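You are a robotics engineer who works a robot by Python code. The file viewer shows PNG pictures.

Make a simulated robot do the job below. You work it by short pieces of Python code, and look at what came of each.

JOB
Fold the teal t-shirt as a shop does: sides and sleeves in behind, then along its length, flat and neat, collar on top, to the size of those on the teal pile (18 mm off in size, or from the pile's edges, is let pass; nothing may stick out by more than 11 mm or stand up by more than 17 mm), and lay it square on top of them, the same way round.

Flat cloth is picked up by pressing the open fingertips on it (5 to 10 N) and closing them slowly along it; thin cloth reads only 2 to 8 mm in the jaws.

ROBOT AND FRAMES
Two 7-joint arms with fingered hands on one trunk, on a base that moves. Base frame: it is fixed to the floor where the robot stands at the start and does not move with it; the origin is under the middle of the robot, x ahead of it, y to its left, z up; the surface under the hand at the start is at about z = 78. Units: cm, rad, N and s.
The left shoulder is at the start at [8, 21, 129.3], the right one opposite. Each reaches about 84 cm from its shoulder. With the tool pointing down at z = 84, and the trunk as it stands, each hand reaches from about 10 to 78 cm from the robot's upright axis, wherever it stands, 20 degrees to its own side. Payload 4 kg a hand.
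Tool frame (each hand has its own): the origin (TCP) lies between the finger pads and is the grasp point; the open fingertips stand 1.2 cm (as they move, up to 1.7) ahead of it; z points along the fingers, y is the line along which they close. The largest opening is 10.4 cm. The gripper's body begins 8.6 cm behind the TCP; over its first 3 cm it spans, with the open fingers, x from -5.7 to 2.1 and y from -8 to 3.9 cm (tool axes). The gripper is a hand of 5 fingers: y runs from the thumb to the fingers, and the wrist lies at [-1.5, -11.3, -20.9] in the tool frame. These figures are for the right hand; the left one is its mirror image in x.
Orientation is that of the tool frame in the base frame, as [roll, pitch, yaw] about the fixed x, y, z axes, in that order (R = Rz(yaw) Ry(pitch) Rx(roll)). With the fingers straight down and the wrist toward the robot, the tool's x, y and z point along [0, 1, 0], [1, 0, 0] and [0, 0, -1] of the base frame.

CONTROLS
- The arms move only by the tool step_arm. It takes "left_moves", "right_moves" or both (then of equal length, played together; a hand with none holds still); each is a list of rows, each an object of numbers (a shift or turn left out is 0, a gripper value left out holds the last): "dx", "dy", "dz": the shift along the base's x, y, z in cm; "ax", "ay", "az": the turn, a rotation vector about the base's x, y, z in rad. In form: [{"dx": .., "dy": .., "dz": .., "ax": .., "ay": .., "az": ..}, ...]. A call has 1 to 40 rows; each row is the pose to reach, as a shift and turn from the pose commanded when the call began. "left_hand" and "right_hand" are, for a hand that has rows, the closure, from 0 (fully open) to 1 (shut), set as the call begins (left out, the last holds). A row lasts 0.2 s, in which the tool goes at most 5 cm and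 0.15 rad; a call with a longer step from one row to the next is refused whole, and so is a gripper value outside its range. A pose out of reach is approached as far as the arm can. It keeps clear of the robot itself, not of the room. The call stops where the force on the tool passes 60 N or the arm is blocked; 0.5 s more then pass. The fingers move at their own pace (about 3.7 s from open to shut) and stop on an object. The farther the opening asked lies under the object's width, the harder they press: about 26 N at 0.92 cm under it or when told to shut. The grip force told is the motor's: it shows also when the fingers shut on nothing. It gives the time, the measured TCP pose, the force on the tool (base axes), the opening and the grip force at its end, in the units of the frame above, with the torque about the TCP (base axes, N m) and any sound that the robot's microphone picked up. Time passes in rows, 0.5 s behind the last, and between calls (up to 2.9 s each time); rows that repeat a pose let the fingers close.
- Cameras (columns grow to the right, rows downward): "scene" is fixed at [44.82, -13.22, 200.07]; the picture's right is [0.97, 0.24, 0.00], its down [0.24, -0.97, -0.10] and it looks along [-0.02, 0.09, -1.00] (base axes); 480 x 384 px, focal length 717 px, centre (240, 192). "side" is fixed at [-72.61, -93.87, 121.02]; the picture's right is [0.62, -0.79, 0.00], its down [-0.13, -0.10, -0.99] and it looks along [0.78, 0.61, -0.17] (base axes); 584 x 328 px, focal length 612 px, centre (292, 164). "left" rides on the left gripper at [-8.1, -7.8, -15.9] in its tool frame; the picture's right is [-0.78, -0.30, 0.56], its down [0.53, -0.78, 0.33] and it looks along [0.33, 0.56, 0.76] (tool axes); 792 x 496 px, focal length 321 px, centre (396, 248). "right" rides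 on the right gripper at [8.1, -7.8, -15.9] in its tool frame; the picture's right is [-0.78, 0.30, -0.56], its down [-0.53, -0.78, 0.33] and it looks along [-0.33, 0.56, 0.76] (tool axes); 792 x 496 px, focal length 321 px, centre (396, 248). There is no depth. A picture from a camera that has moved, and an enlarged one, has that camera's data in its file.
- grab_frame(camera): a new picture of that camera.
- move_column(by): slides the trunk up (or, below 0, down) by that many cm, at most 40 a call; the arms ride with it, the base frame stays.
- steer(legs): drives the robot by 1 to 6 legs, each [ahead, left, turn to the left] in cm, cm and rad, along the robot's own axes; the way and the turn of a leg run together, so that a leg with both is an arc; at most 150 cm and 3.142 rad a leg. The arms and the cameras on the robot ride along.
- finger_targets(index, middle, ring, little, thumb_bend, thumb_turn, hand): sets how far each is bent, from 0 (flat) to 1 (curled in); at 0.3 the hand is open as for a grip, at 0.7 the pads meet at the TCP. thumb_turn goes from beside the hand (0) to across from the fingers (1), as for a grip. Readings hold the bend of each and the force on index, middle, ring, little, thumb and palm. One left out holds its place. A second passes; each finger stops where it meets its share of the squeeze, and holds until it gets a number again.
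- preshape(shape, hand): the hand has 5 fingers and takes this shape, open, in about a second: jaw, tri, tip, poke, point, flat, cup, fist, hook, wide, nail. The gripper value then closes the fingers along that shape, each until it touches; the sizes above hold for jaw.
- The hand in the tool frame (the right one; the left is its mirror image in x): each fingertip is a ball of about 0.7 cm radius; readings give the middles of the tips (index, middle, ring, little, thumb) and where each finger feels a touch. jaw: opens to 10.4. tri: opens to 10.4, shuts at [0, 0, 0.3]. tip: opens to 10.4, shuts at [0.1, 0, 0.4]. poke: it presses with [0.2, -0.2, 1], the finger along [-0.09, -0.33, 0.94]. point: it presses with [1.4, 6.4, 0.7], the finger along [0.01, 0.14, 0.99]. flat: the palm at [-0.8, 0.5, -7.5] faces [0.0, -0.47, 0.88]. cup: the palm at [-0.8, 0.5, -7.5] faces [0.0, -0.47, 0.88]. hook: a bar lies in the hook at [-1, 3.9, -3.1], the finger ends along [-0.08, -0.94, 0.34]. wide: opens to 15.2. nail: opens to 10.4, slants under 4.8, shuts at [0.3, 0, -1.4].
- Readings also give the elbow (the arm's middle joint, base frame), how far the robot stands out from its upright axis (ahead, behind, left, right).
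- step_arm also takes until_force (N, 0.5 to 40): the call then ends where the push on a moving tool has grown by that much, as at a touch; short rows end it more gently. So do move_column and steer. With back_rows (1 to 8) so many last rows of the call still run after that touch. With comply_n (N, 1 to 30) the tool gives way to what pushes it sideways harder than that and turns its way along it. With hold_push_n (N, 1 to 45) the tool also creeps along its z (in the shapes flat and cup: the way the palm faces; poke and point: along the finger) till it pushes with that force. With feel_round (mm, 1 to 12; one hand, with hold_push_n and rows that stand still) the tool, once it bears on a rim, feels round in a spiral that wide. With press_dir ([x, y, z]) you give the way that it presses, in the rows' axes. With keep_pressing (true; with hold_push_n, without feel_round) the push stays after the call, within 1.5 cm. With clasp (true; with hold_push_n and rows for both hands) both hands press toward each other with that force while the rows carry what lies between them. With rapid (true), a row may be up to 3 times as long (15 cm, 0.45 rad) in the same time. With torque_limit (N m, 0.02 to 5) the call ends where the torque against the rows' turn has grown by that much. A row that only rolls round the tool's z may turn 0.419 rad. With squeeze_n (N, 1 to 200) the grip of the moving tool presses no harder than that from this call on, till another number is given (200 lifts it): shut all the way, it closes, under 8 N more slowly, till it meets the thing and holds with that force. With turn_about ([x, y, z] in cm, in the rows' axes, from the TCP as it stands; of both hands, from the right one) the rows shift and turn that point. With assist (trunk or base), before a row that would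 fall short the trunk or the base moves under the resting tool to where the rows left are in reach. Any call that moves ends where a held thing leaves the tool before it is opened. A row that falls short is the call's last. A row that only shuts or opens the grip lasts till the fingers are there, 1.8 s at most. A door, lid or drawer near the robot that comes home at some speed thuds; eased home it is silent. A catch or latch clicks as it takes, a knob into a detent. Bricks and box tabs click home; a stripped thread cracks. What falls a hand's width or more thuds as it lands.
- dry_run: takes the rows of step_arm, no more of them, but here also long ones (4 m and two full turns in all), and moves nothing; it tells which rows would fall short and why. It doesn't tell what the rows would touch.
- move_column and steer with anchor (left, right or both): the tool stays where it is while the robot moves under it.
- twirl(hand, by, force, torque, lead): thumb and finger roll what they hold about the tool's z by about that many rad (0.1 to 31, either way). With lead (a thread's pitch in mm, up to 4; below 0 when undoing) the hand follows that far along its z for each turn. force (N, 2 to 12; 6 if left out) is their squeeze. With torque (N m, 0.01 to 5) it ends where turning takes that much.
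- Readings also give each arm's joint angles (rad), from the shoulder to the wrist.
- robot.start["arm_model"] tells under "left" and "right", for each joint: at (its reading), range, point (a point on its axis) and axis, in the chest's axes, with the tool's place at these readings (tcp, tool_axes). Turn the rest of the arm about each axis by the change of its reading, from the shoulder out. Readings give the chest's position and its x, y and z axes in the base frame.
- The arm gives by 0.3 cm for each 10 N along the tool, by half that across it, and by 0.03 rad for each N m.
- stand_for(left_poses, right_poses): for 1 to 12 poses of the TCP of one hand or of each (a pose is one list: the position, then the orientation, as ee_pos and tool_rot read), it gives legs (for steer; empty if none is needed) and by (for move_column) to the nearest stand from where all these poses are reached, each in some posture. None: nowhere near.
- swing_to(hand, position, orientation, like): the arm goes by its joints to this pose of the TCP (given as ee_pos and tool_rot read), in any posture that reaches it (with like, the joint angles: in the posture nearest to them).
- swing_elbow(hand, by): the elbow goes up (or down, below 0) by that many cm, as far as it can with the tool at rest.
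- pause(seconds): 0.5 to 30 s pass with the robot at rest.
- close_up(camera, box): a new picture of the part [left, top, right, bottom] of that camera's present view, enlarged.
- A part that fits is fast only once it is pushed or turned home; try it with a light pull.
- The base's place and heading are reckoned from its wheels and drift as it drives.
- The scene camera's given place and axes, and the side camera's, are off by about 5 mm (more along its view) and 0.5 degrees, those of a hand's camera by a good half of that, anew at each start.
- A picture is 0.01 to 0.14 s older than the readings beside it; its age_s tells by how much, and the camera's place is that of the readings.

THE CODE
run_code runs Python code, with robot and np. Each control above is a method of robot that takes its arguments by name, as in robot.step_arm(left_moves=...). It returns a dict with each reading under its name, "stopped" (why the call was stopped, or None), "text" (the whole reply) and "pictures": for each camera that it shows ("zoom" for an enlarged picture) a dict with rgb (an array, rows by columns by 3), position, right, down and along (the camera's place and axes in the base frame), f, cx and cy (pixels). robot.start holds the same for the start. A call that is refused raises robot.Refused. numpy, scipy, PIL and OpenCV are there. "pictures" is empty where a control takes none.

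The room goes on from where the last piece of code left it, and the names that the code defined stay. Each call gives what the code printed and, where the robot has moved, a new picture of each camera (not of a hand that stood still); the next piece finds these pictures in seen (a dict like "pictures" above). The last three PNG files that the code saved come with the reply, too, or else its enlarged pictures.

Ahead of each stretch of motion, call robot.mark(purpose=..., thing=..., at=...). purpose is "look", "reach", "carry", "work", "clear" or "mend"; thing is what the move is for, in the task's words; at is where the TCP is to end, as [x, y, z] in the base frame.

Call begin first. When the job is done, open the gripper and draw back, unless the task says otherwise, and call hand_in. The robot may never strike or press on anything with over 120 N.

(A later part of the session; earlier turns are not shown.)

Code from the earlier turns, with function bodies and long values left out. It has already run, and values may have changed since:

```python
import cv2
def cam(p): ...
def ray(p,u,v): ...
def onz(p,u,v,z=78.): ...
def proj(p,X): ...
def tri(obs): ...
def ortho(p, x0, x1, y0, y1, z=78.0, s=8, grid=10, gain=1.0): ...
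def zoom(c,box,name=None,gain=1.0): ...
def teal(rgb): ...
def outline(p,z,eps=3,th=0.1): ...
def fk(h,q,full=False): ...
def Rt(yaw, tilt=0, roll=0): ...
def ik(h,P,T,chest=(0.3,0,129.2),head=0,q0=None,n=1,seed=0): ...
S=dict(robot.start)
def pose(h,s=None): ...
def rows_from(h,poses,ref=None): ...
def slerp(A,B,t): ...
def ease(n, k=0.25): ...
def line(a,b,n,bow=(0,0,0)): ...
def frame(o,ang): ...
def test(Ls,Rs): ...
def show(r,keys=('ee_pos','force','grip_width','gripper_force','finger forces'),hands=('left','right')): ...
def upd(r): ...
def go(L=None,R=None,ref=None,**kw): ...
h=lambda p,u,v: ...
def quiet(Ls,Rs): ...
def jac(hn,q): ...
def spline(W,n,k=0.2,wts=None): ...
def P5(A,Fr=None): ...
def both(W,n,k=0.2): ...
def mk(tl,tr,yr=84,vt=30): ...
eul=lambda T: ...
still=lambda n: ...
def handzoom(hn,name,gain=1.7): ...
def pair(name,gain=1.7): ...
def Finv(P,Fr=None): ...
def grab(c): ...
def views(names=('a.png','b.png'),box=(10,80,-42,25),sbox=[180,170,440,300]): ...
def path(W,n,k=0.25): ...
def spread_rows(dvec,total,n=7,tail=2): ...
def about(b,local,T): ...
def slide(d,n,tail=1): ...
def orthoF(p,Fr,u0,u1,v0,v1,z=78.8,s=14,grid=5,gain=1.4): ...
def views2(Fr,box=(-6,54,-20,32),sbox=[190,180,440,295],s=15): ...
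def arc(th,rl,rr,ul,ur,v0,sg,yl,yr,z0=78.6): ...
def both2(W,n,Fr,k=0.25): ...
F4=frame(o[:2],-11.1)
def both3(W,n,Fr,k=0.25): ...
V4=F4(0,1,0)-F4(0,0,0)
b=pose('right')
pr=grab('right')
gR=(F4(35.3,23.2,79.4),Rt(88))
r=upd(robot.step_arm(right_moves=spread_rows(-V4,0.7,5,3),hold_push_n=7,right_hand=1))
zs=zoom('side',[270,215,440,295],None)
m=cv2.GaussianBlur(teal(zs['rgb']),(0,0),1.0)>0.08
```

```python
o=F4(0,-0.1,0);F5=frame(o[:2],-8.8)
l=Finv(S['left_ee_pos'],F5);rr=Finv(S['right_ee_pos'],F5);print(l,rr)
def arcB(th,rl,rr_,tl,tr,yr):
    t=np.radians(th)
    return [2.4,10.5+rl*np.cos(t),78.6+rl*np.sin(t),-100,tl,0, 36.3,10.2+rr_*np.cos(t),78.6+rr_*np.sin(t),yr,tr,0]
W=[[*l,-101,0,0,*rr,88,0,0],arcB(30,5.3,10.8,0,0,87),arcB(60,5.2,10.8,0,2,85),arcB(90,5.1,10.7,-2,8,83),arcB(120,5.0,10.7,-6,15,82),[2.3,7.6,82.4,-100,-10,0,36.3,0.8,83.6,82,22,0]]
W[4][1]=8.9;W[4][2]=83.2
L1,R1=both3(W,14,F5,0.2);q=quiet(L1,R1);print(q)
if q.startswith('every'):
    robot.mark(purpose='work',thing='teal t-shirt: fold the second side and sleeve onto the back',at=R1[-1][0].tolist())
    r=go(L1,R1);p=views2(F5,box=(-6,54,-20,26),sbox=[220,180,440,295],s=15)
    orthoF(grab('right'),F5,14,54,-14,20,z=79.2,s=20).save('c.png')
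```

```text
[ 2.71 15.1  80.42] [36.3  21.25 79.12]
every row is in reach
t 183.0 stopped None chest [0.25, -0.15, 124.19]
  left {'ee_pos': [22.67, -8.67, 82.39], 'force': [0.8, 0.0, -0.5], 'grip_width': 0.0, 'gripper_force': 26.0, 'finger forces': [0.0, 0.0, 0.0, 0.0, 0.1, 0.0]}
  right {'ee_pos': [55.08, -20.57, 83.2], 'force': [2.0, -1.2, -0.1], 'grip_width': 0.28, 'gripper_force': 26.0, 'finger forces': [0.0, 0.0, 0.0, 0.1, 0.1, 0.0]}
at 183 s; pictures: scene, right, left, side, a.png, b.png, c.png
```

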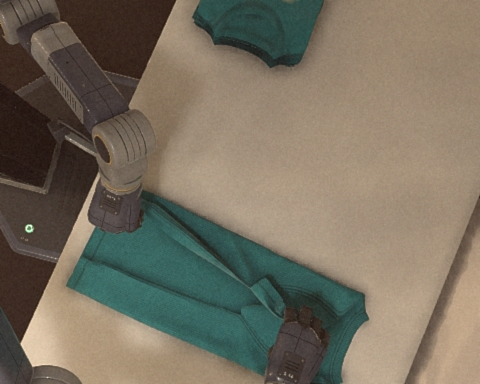

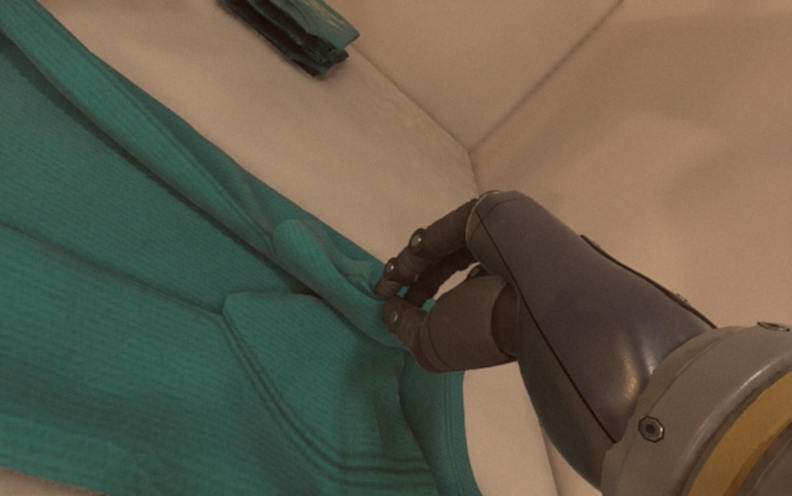

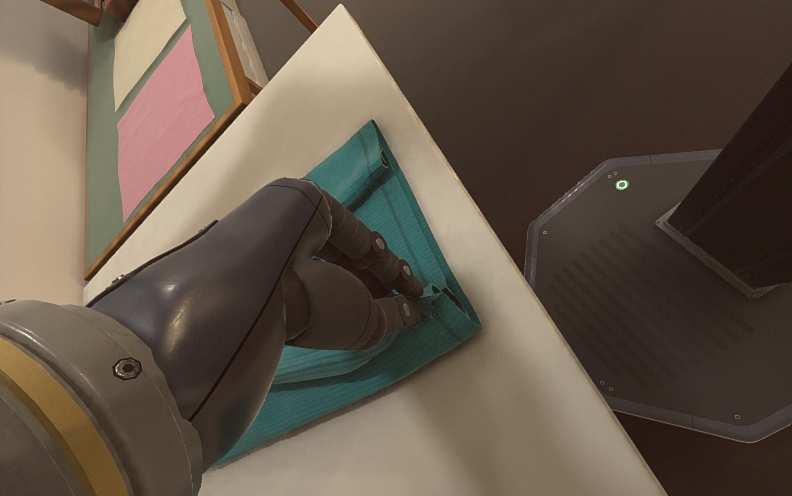

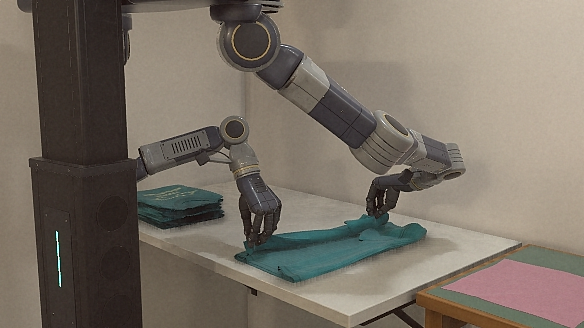

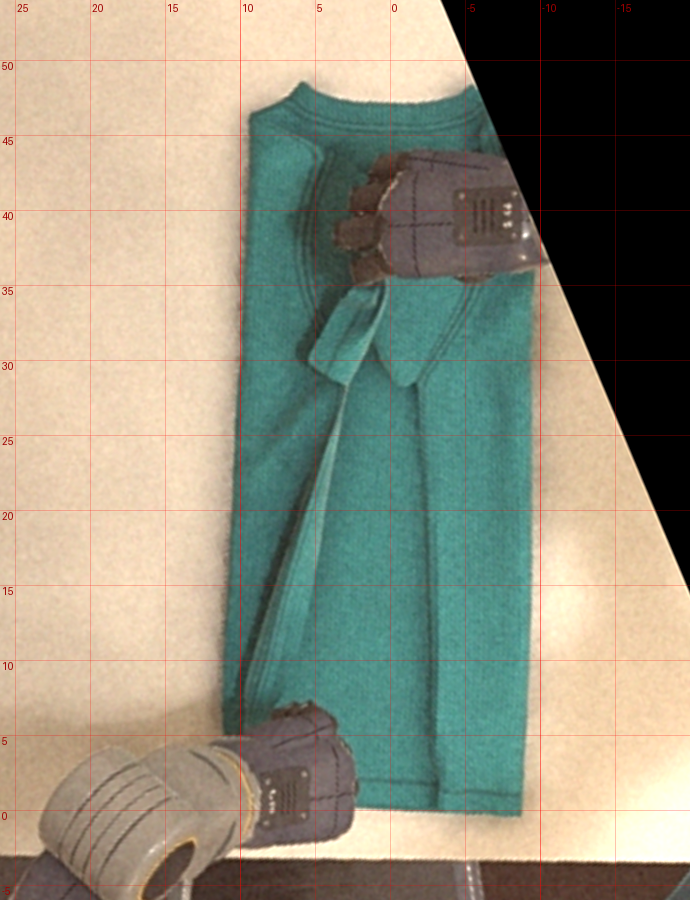

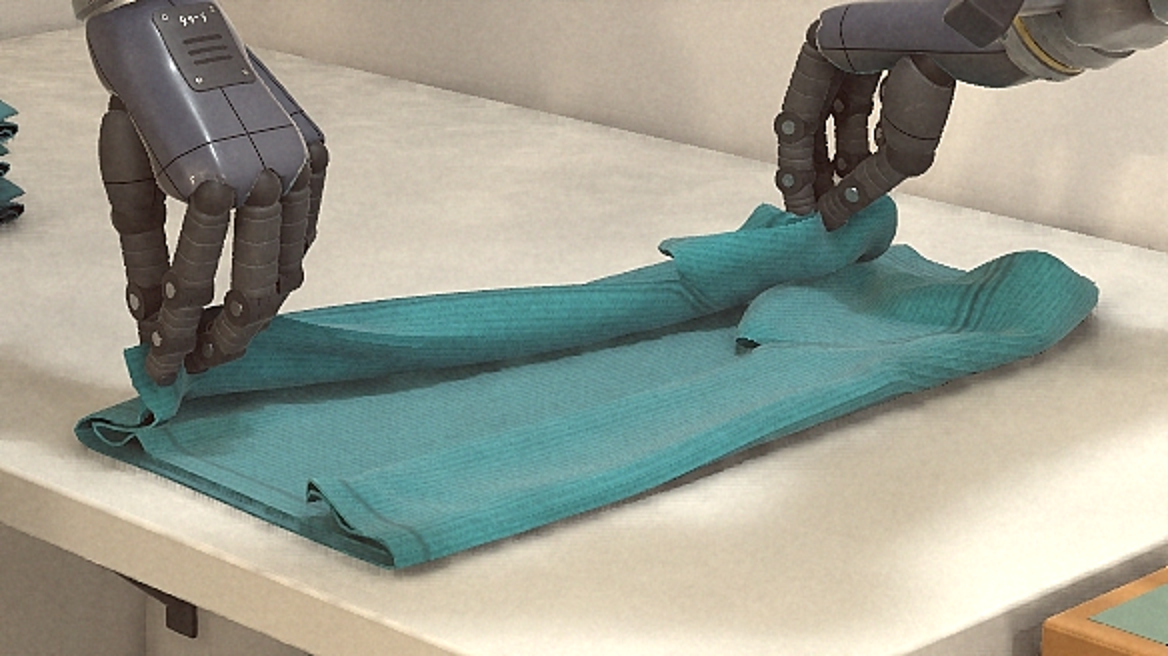

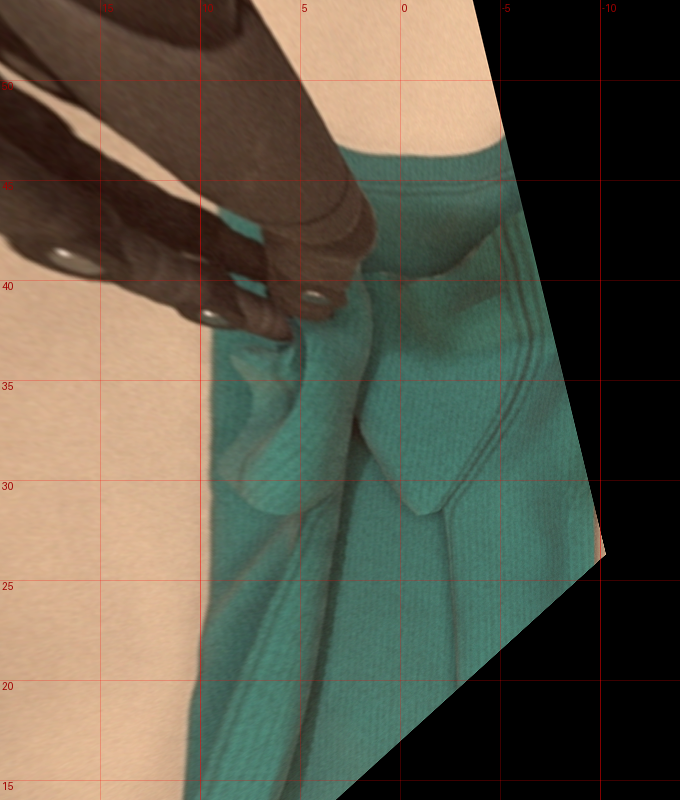

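```python
import inspect
print(pose('left'),pose('right'))
print(F5(0,0,0),F5(1,0,0))
```

```text
(array([22.67, -8.67, 82.39]), array([[ 0.9855828 , -0.16639192,  0.03066404],
       [-0.16918201, -0.97133578,  0.16698575],
       [ 0.002     , -0.16976609, -0.98548236]])) (array([ 55.08, -20.57,  83.2 ]), array([[-0.98998804,  0.13246979,  0.04873842],
       [ 0.14111937,  0.92155045,  0.36170441],
       [ 0.003     ,  0.36496098, -0.93101798]]))
[ 19.20858071 -15.69656139   0.        ] [ 20.1968091  -15.84954722   0.        ]
at 183 s; pictures: none, as the robot has not moved
```

```python
p=views2(F5);pair('c.png')
```

```text
at 183 s; pictures: a.png, b.png, c.png
```

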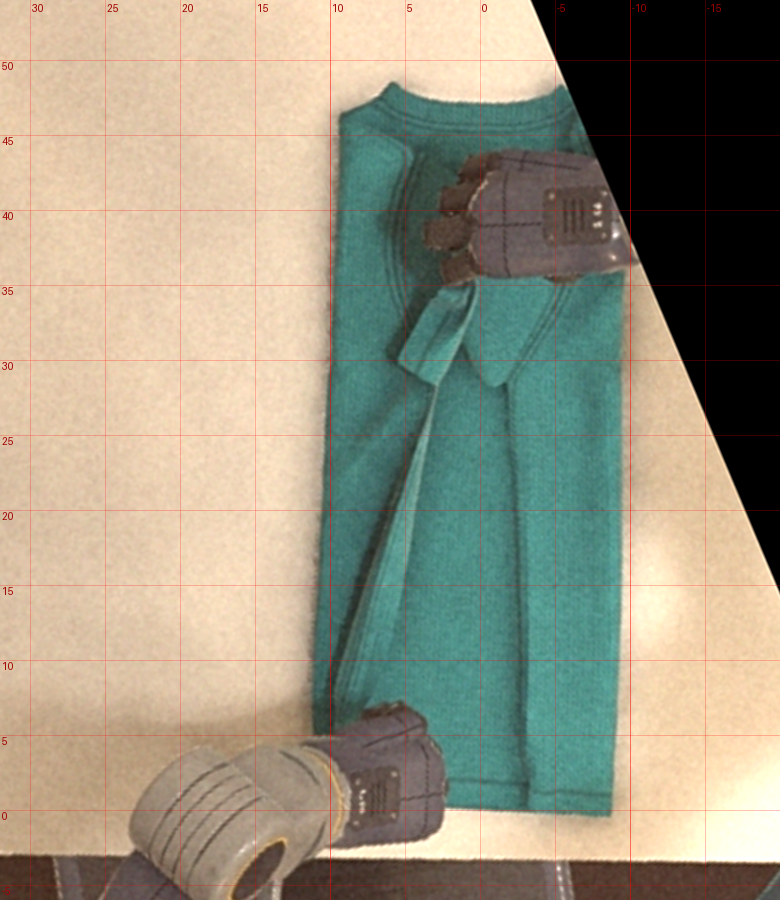

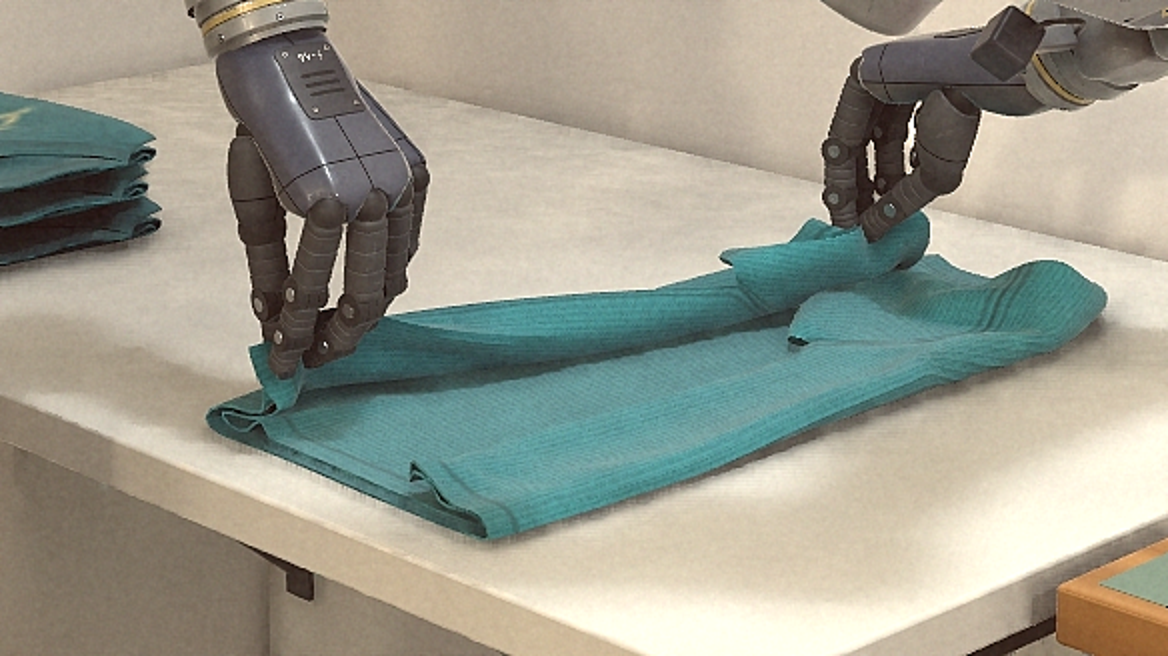

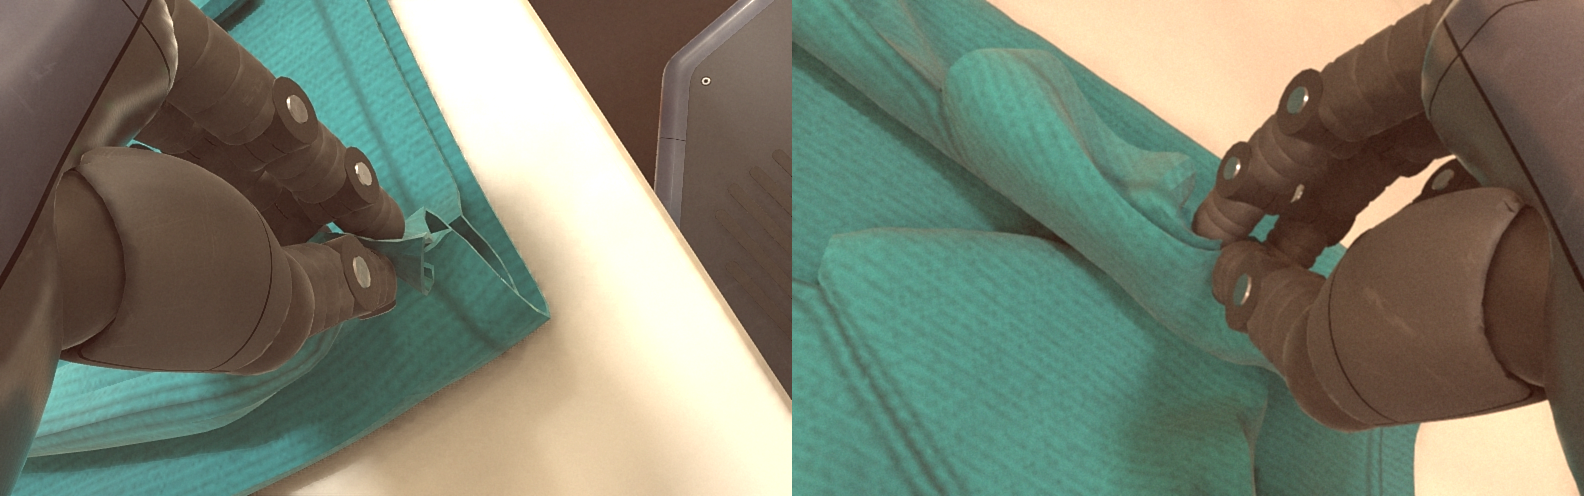

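```python
l=Finv(pose('left')[0],F5);r_=Finv(pose('right')[0],F5);print(l,r_)
W=[[*l,-100,-10,*r_,82,22],[2.3,4.9,82.1,-100,-24,36.2,0.0,82.7,82,28]]
L,R=both2(W,7,F5);print(quiet(L,R))
robot.mark(purpose='work',thing='teal t-shirt, second side flap',at=[float(x) for x in L[-1][0]])
r=go(L,R)
p=views2(F5);pair('c.png')
```

```text
[ 2.35  7.47 82.39] [36.19  0.67 83.2 ]
every row is in reach
t 184.9 stopped None chest [0.26, -0.17, 124.19]
  left {'ee_pos': [22.25, -11.15, 82.1], 'force': [1.7, 0.2, -1.4], 'grip_width': 0.0, 'gripper_force': 25.6, 'finger forces': [0.0, 0.0, 0.0, 0.0, 0.0, 0.0]}
  right {'ee_pos': [55.02, -21.17, 82.76], 'force': [1.2, 0.8, 0.1], 'grip_width': 0.28, 'gripper_force': 26.0, 'finger forces': [0.0, 0.0, 0.1, 0.0, 0.0, 0.0]}
at 185 s; pictures: scene, right, left, side, a.png, b.png, c.png
```

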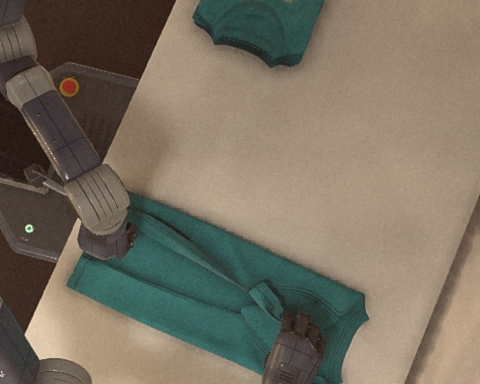

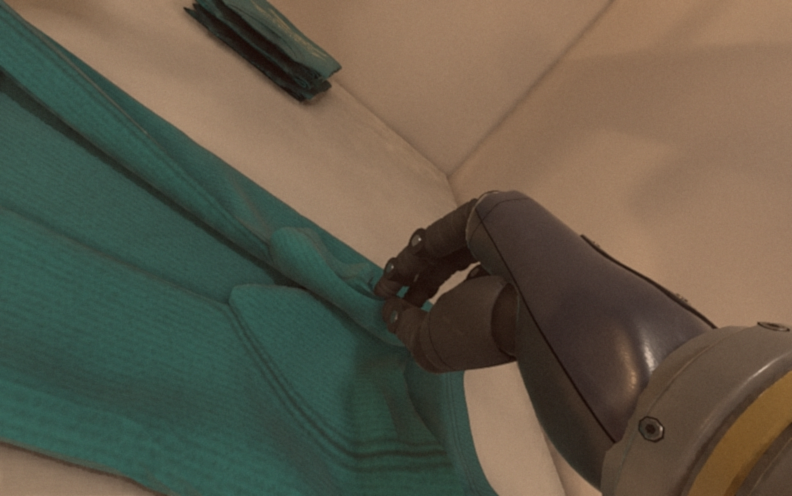

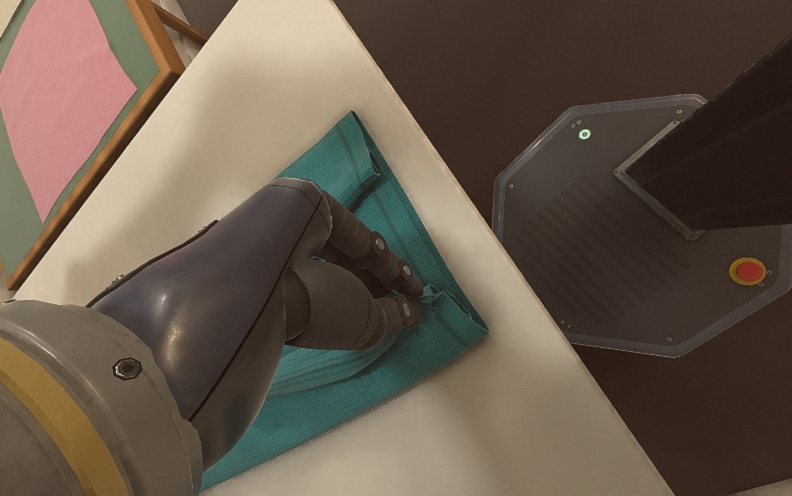

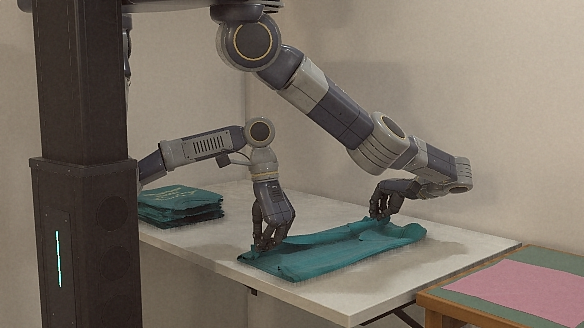

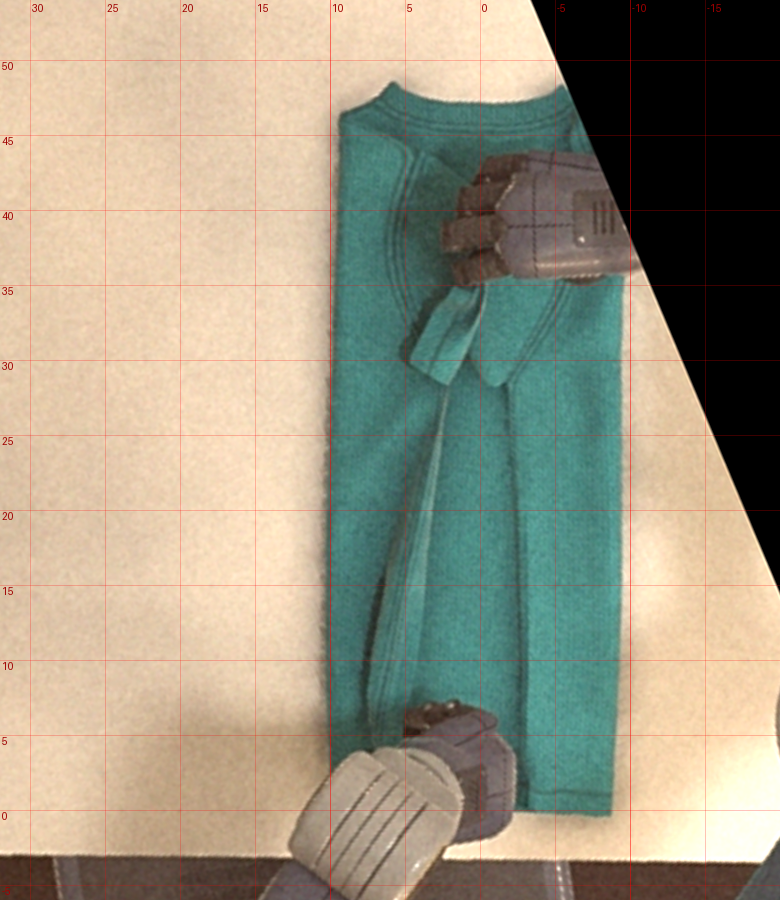

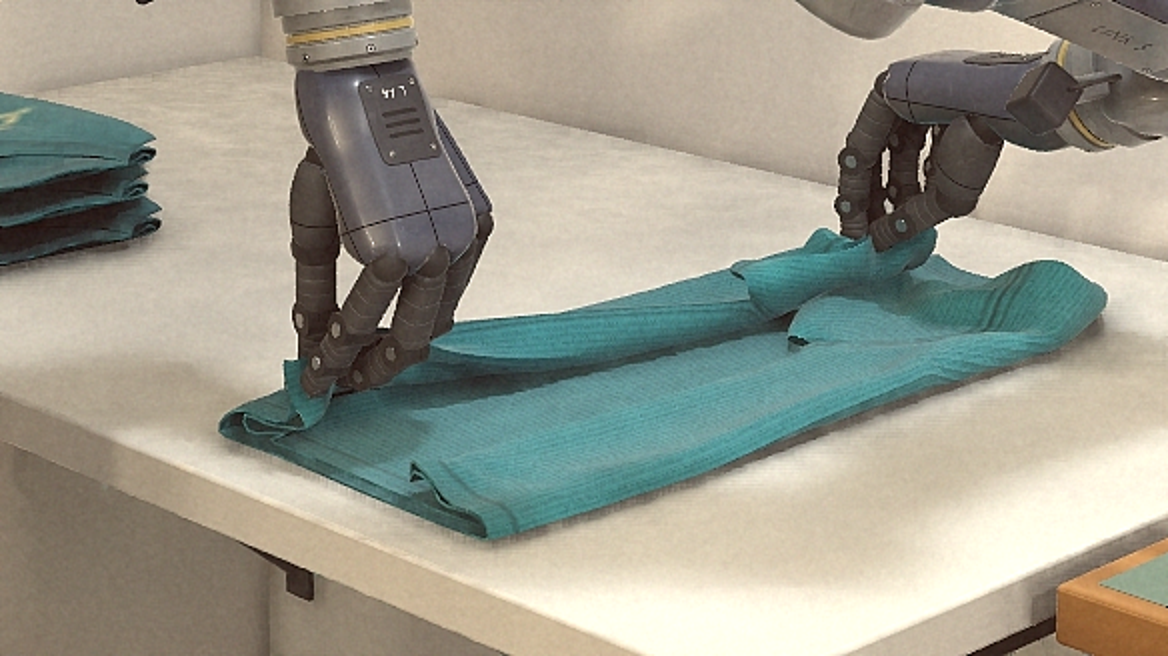

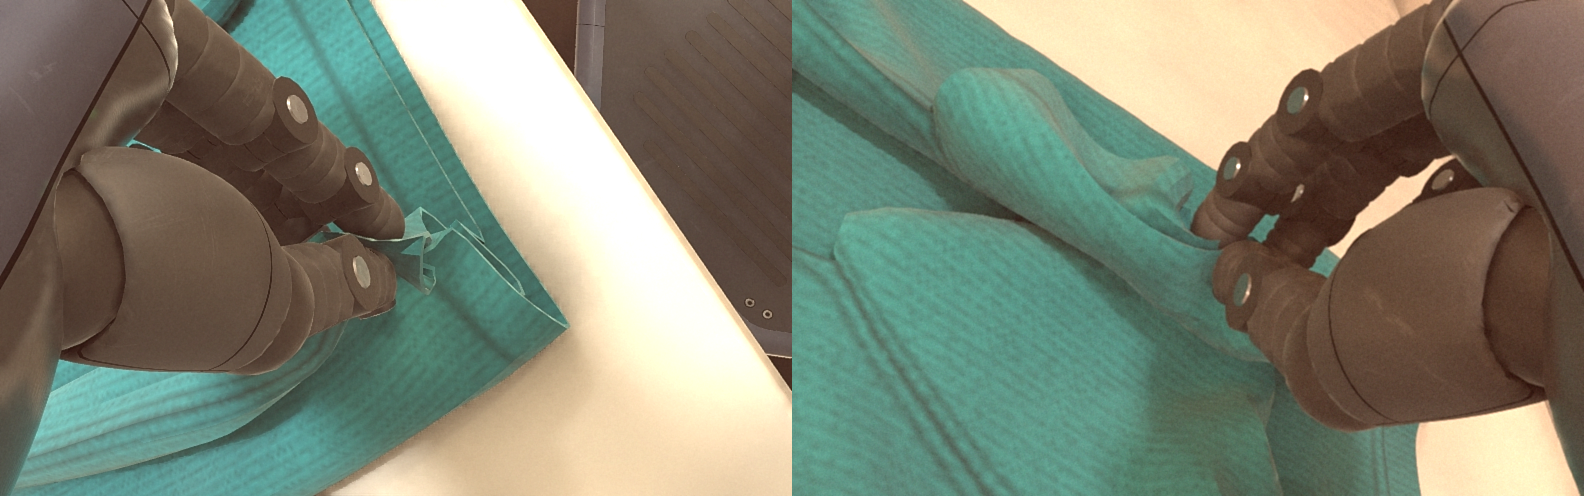

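```python
r_=Finv(pose('right')[0],F5)
A=spline([[*r_,82,28],[36.2,-0.5,83.2,82,28],[36.0,-2,86,82,24],[35,-5,91,82,15]],7,0.25)
R=P5(np.vstack([[[*r_,82,28]]*2,A]),F5);print(quiet(None,R))
robot.mark(purpose='clear',thing='teal t-shirt, second sleeve',at=[float(x) for x in R[-1][0]])
r=go(None,R,right_hand=0.68)
p=views2(F5);pair('c.png')
```

```text
every row is in reach
t 187.4 stopped None chest [0.22, -0.21, 124.26]
  left {'ee_pos': [22.24, -11.15, 82.1], 'force': [1.7, 0.3, -1.4], 'grip_width': 0.0, 'gripper_force': 26.3, 'finger forces': [0.1, 0.1, 0.1, 0.0, 0.0, 0.0]}
  right {'ee_pos': [53.03, -26.02, 90.99], 'force': [1.9, 0.6, -0.8], 'grip_width': 3.4, 'gripper_force': 0.1, 'finger forces': [0.1, 0.1, 0.1, 0.0, 0.0, 0.0]}
at 189 s; pictures: scene, right, side, a.png, b.png, c.png
```

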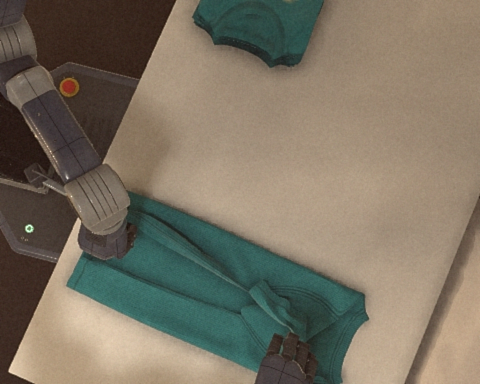

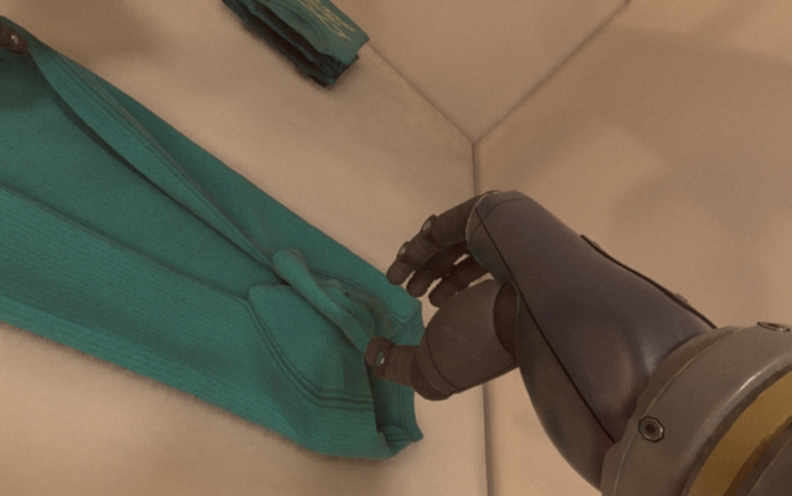

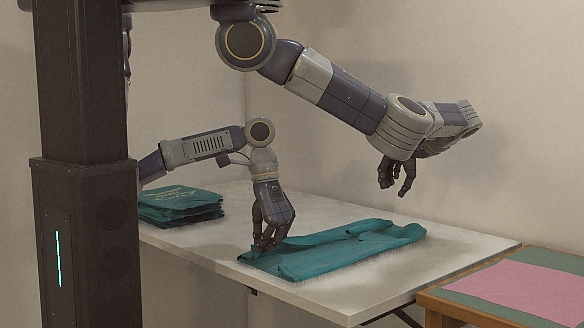

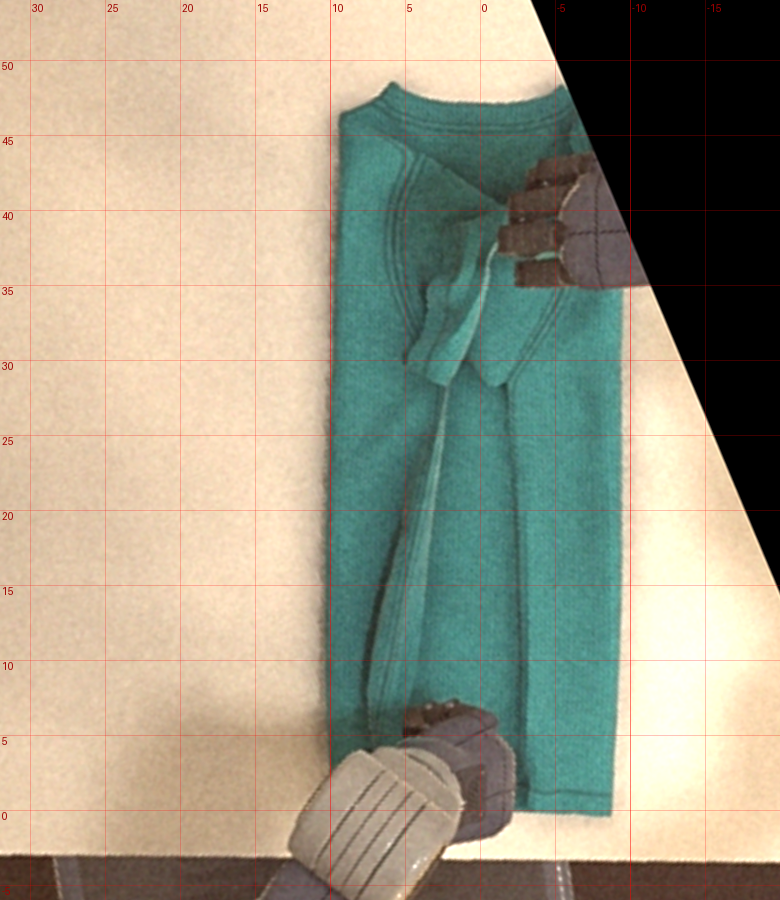

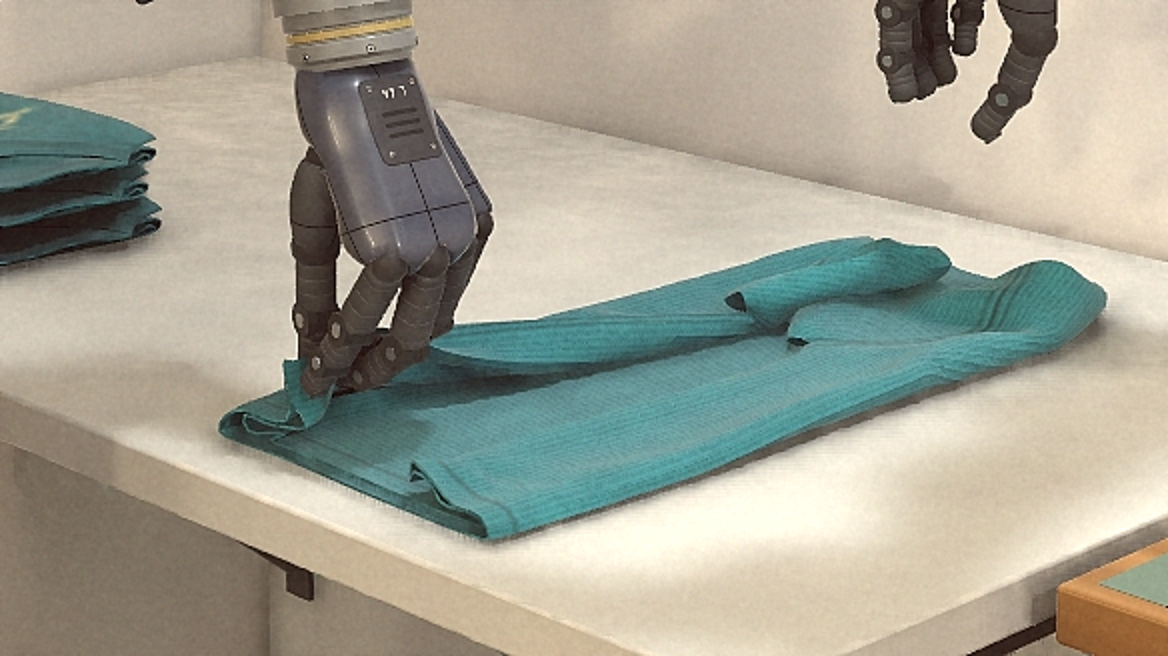

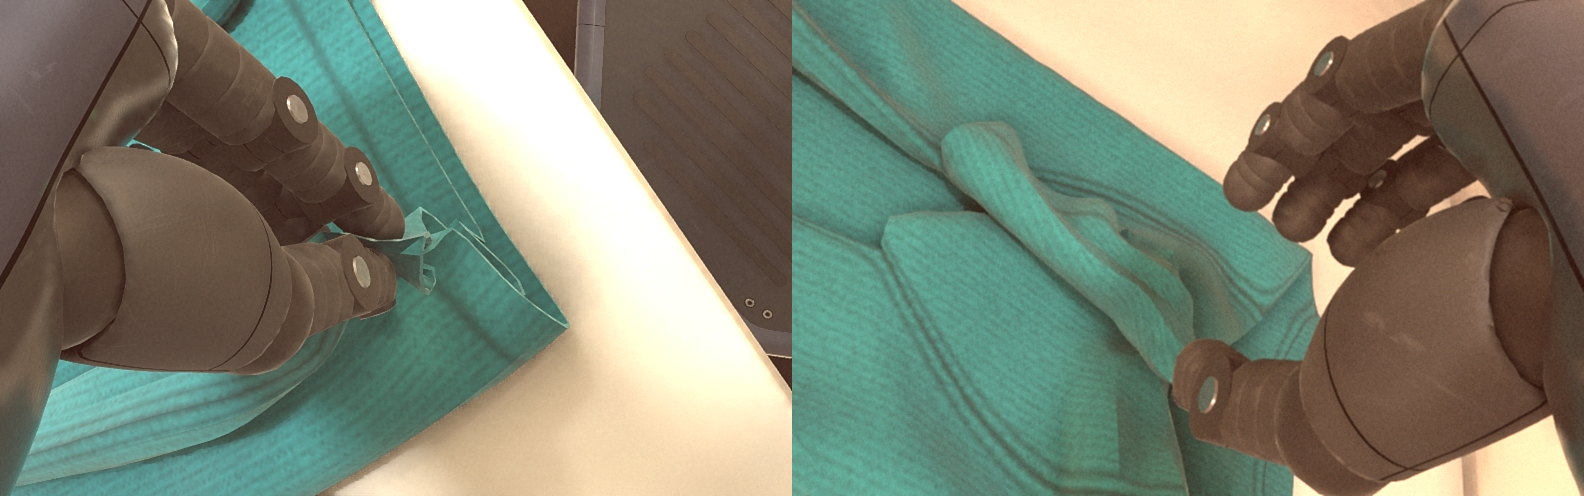

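```python
l=Finv(pose('left')[0],F5)
A=spline([[*l,-100,-24],[2.3,4.4,82.6,-100,-22],[2.5,4.2,84.5,-100,-14],[3,7,87.5,-100,0]],7,0.25)
L=P5(np.vstack([[[*l,-100,-24]]*2,A]),F5);print(quiet(L,None))
robot.mark(purpose='clear',thing='teal t-shirt, hem corner',at=[float(x) for x in L[-1][0]])
r=go(L,None,left_hand=0.72)
p=views2(F5);pair('c.png')
```

```text
every row is in reach
t 192.3 stopped None chest [0.23, -0.16, 124.24]
  left {'ee_pos': [23.14, -9.18, 87.51], 'force': [0.0, -0.6, 0.2], 'grip_width': 3.06, 'gripper_force': 0.0, 'finger forces': [0.0, 0.0, 0.0, 0.0, 0.0, 0.1]}
  right {'ee_pos': [53.05, -26.0, 91.0], 'force': [1.7, 0.3, -0.9], 'grip_width': 3.4, 'gripper_force': 0.1, 'finger forces': [0.0, 0.0, 0.0, 0.0, 0.1, 0.0]}
at 192 s; pictures: scene, left, side, a.png, b.png, c.png
```

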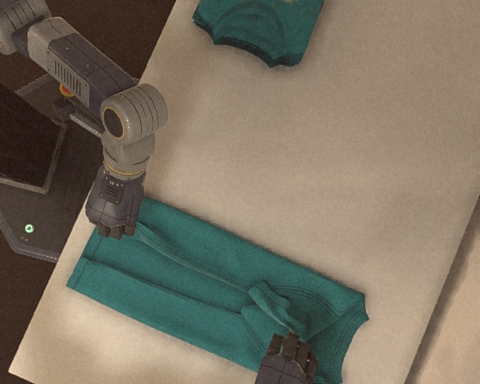

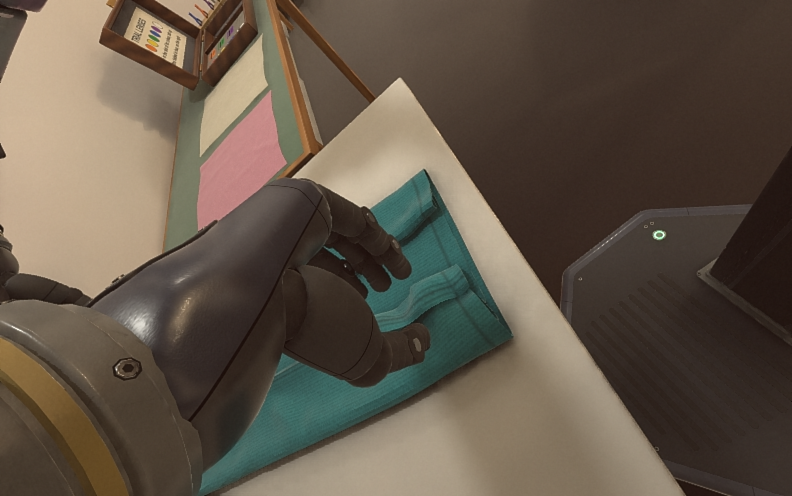

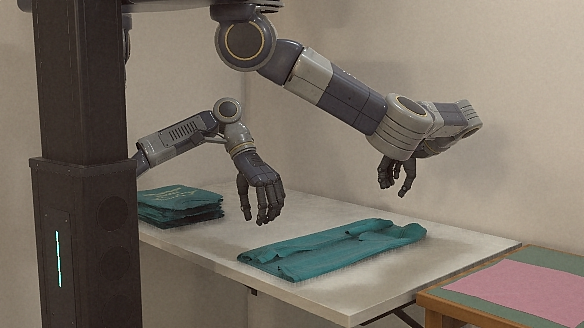

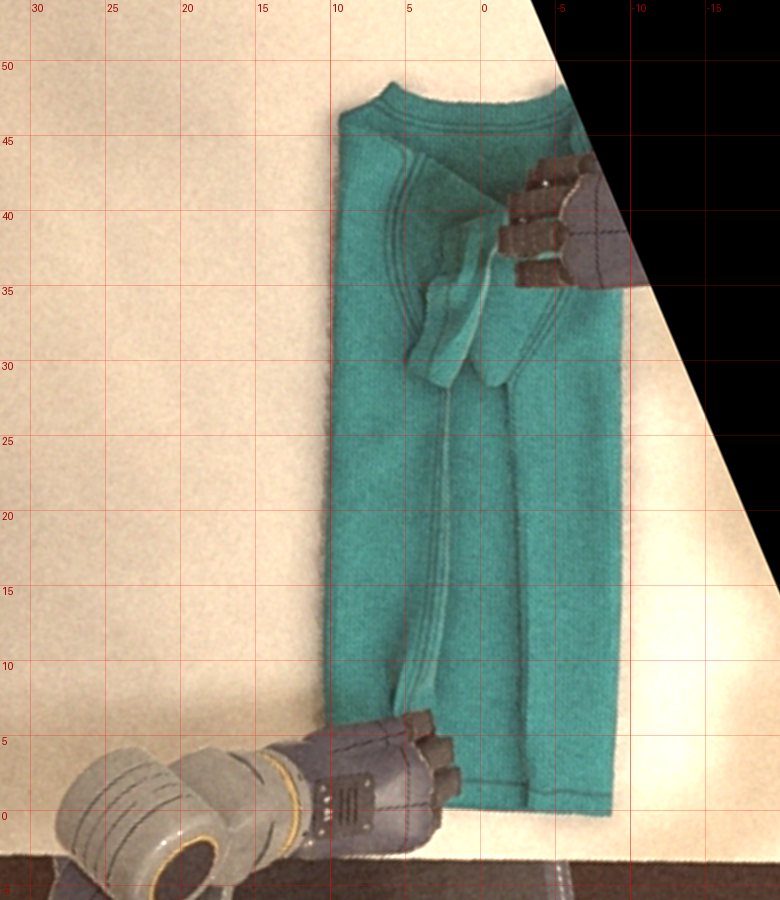

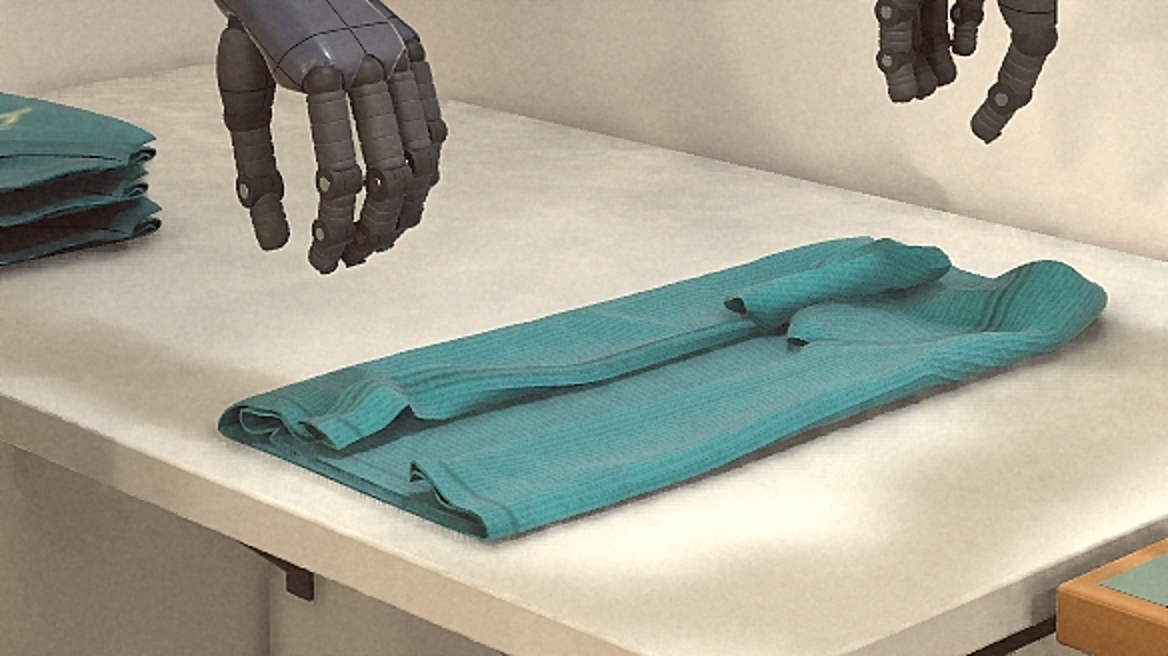

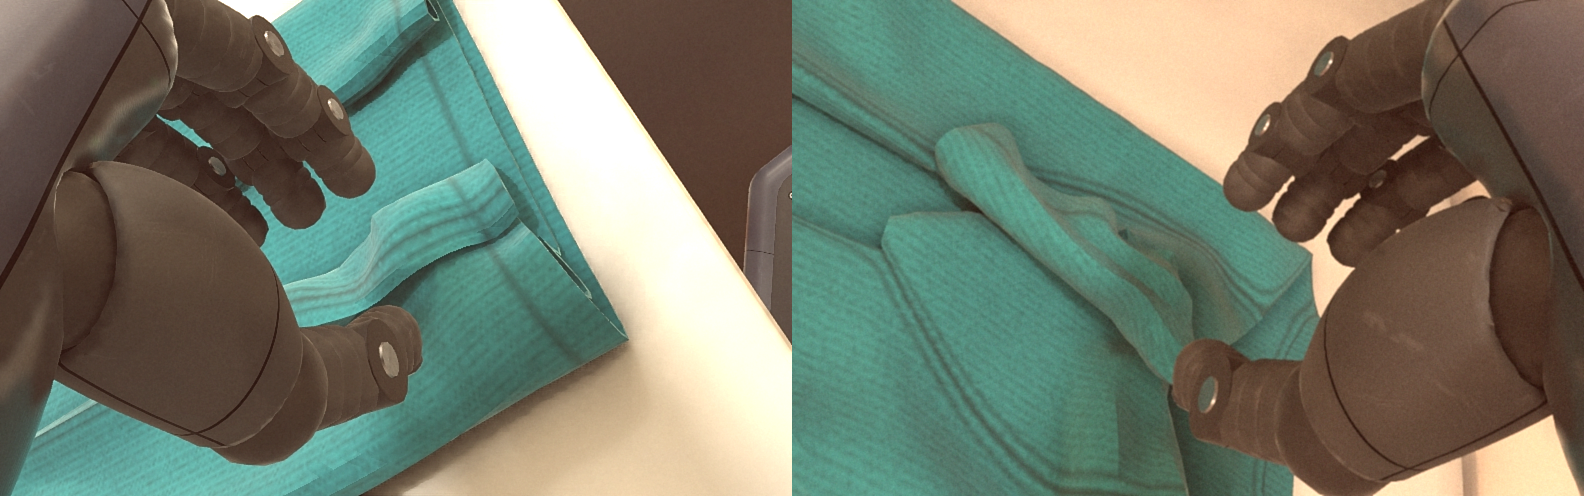

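```python
zoom('side',[228,240,308,290],'a.png',1.5);zoom('side',[335,208,435,258],'b.png',1.5);zoom('left',[370,230,530,360],'c.png',1.6)
```

```text
at 192 s; pictures: a.png, b.png, c.png
```

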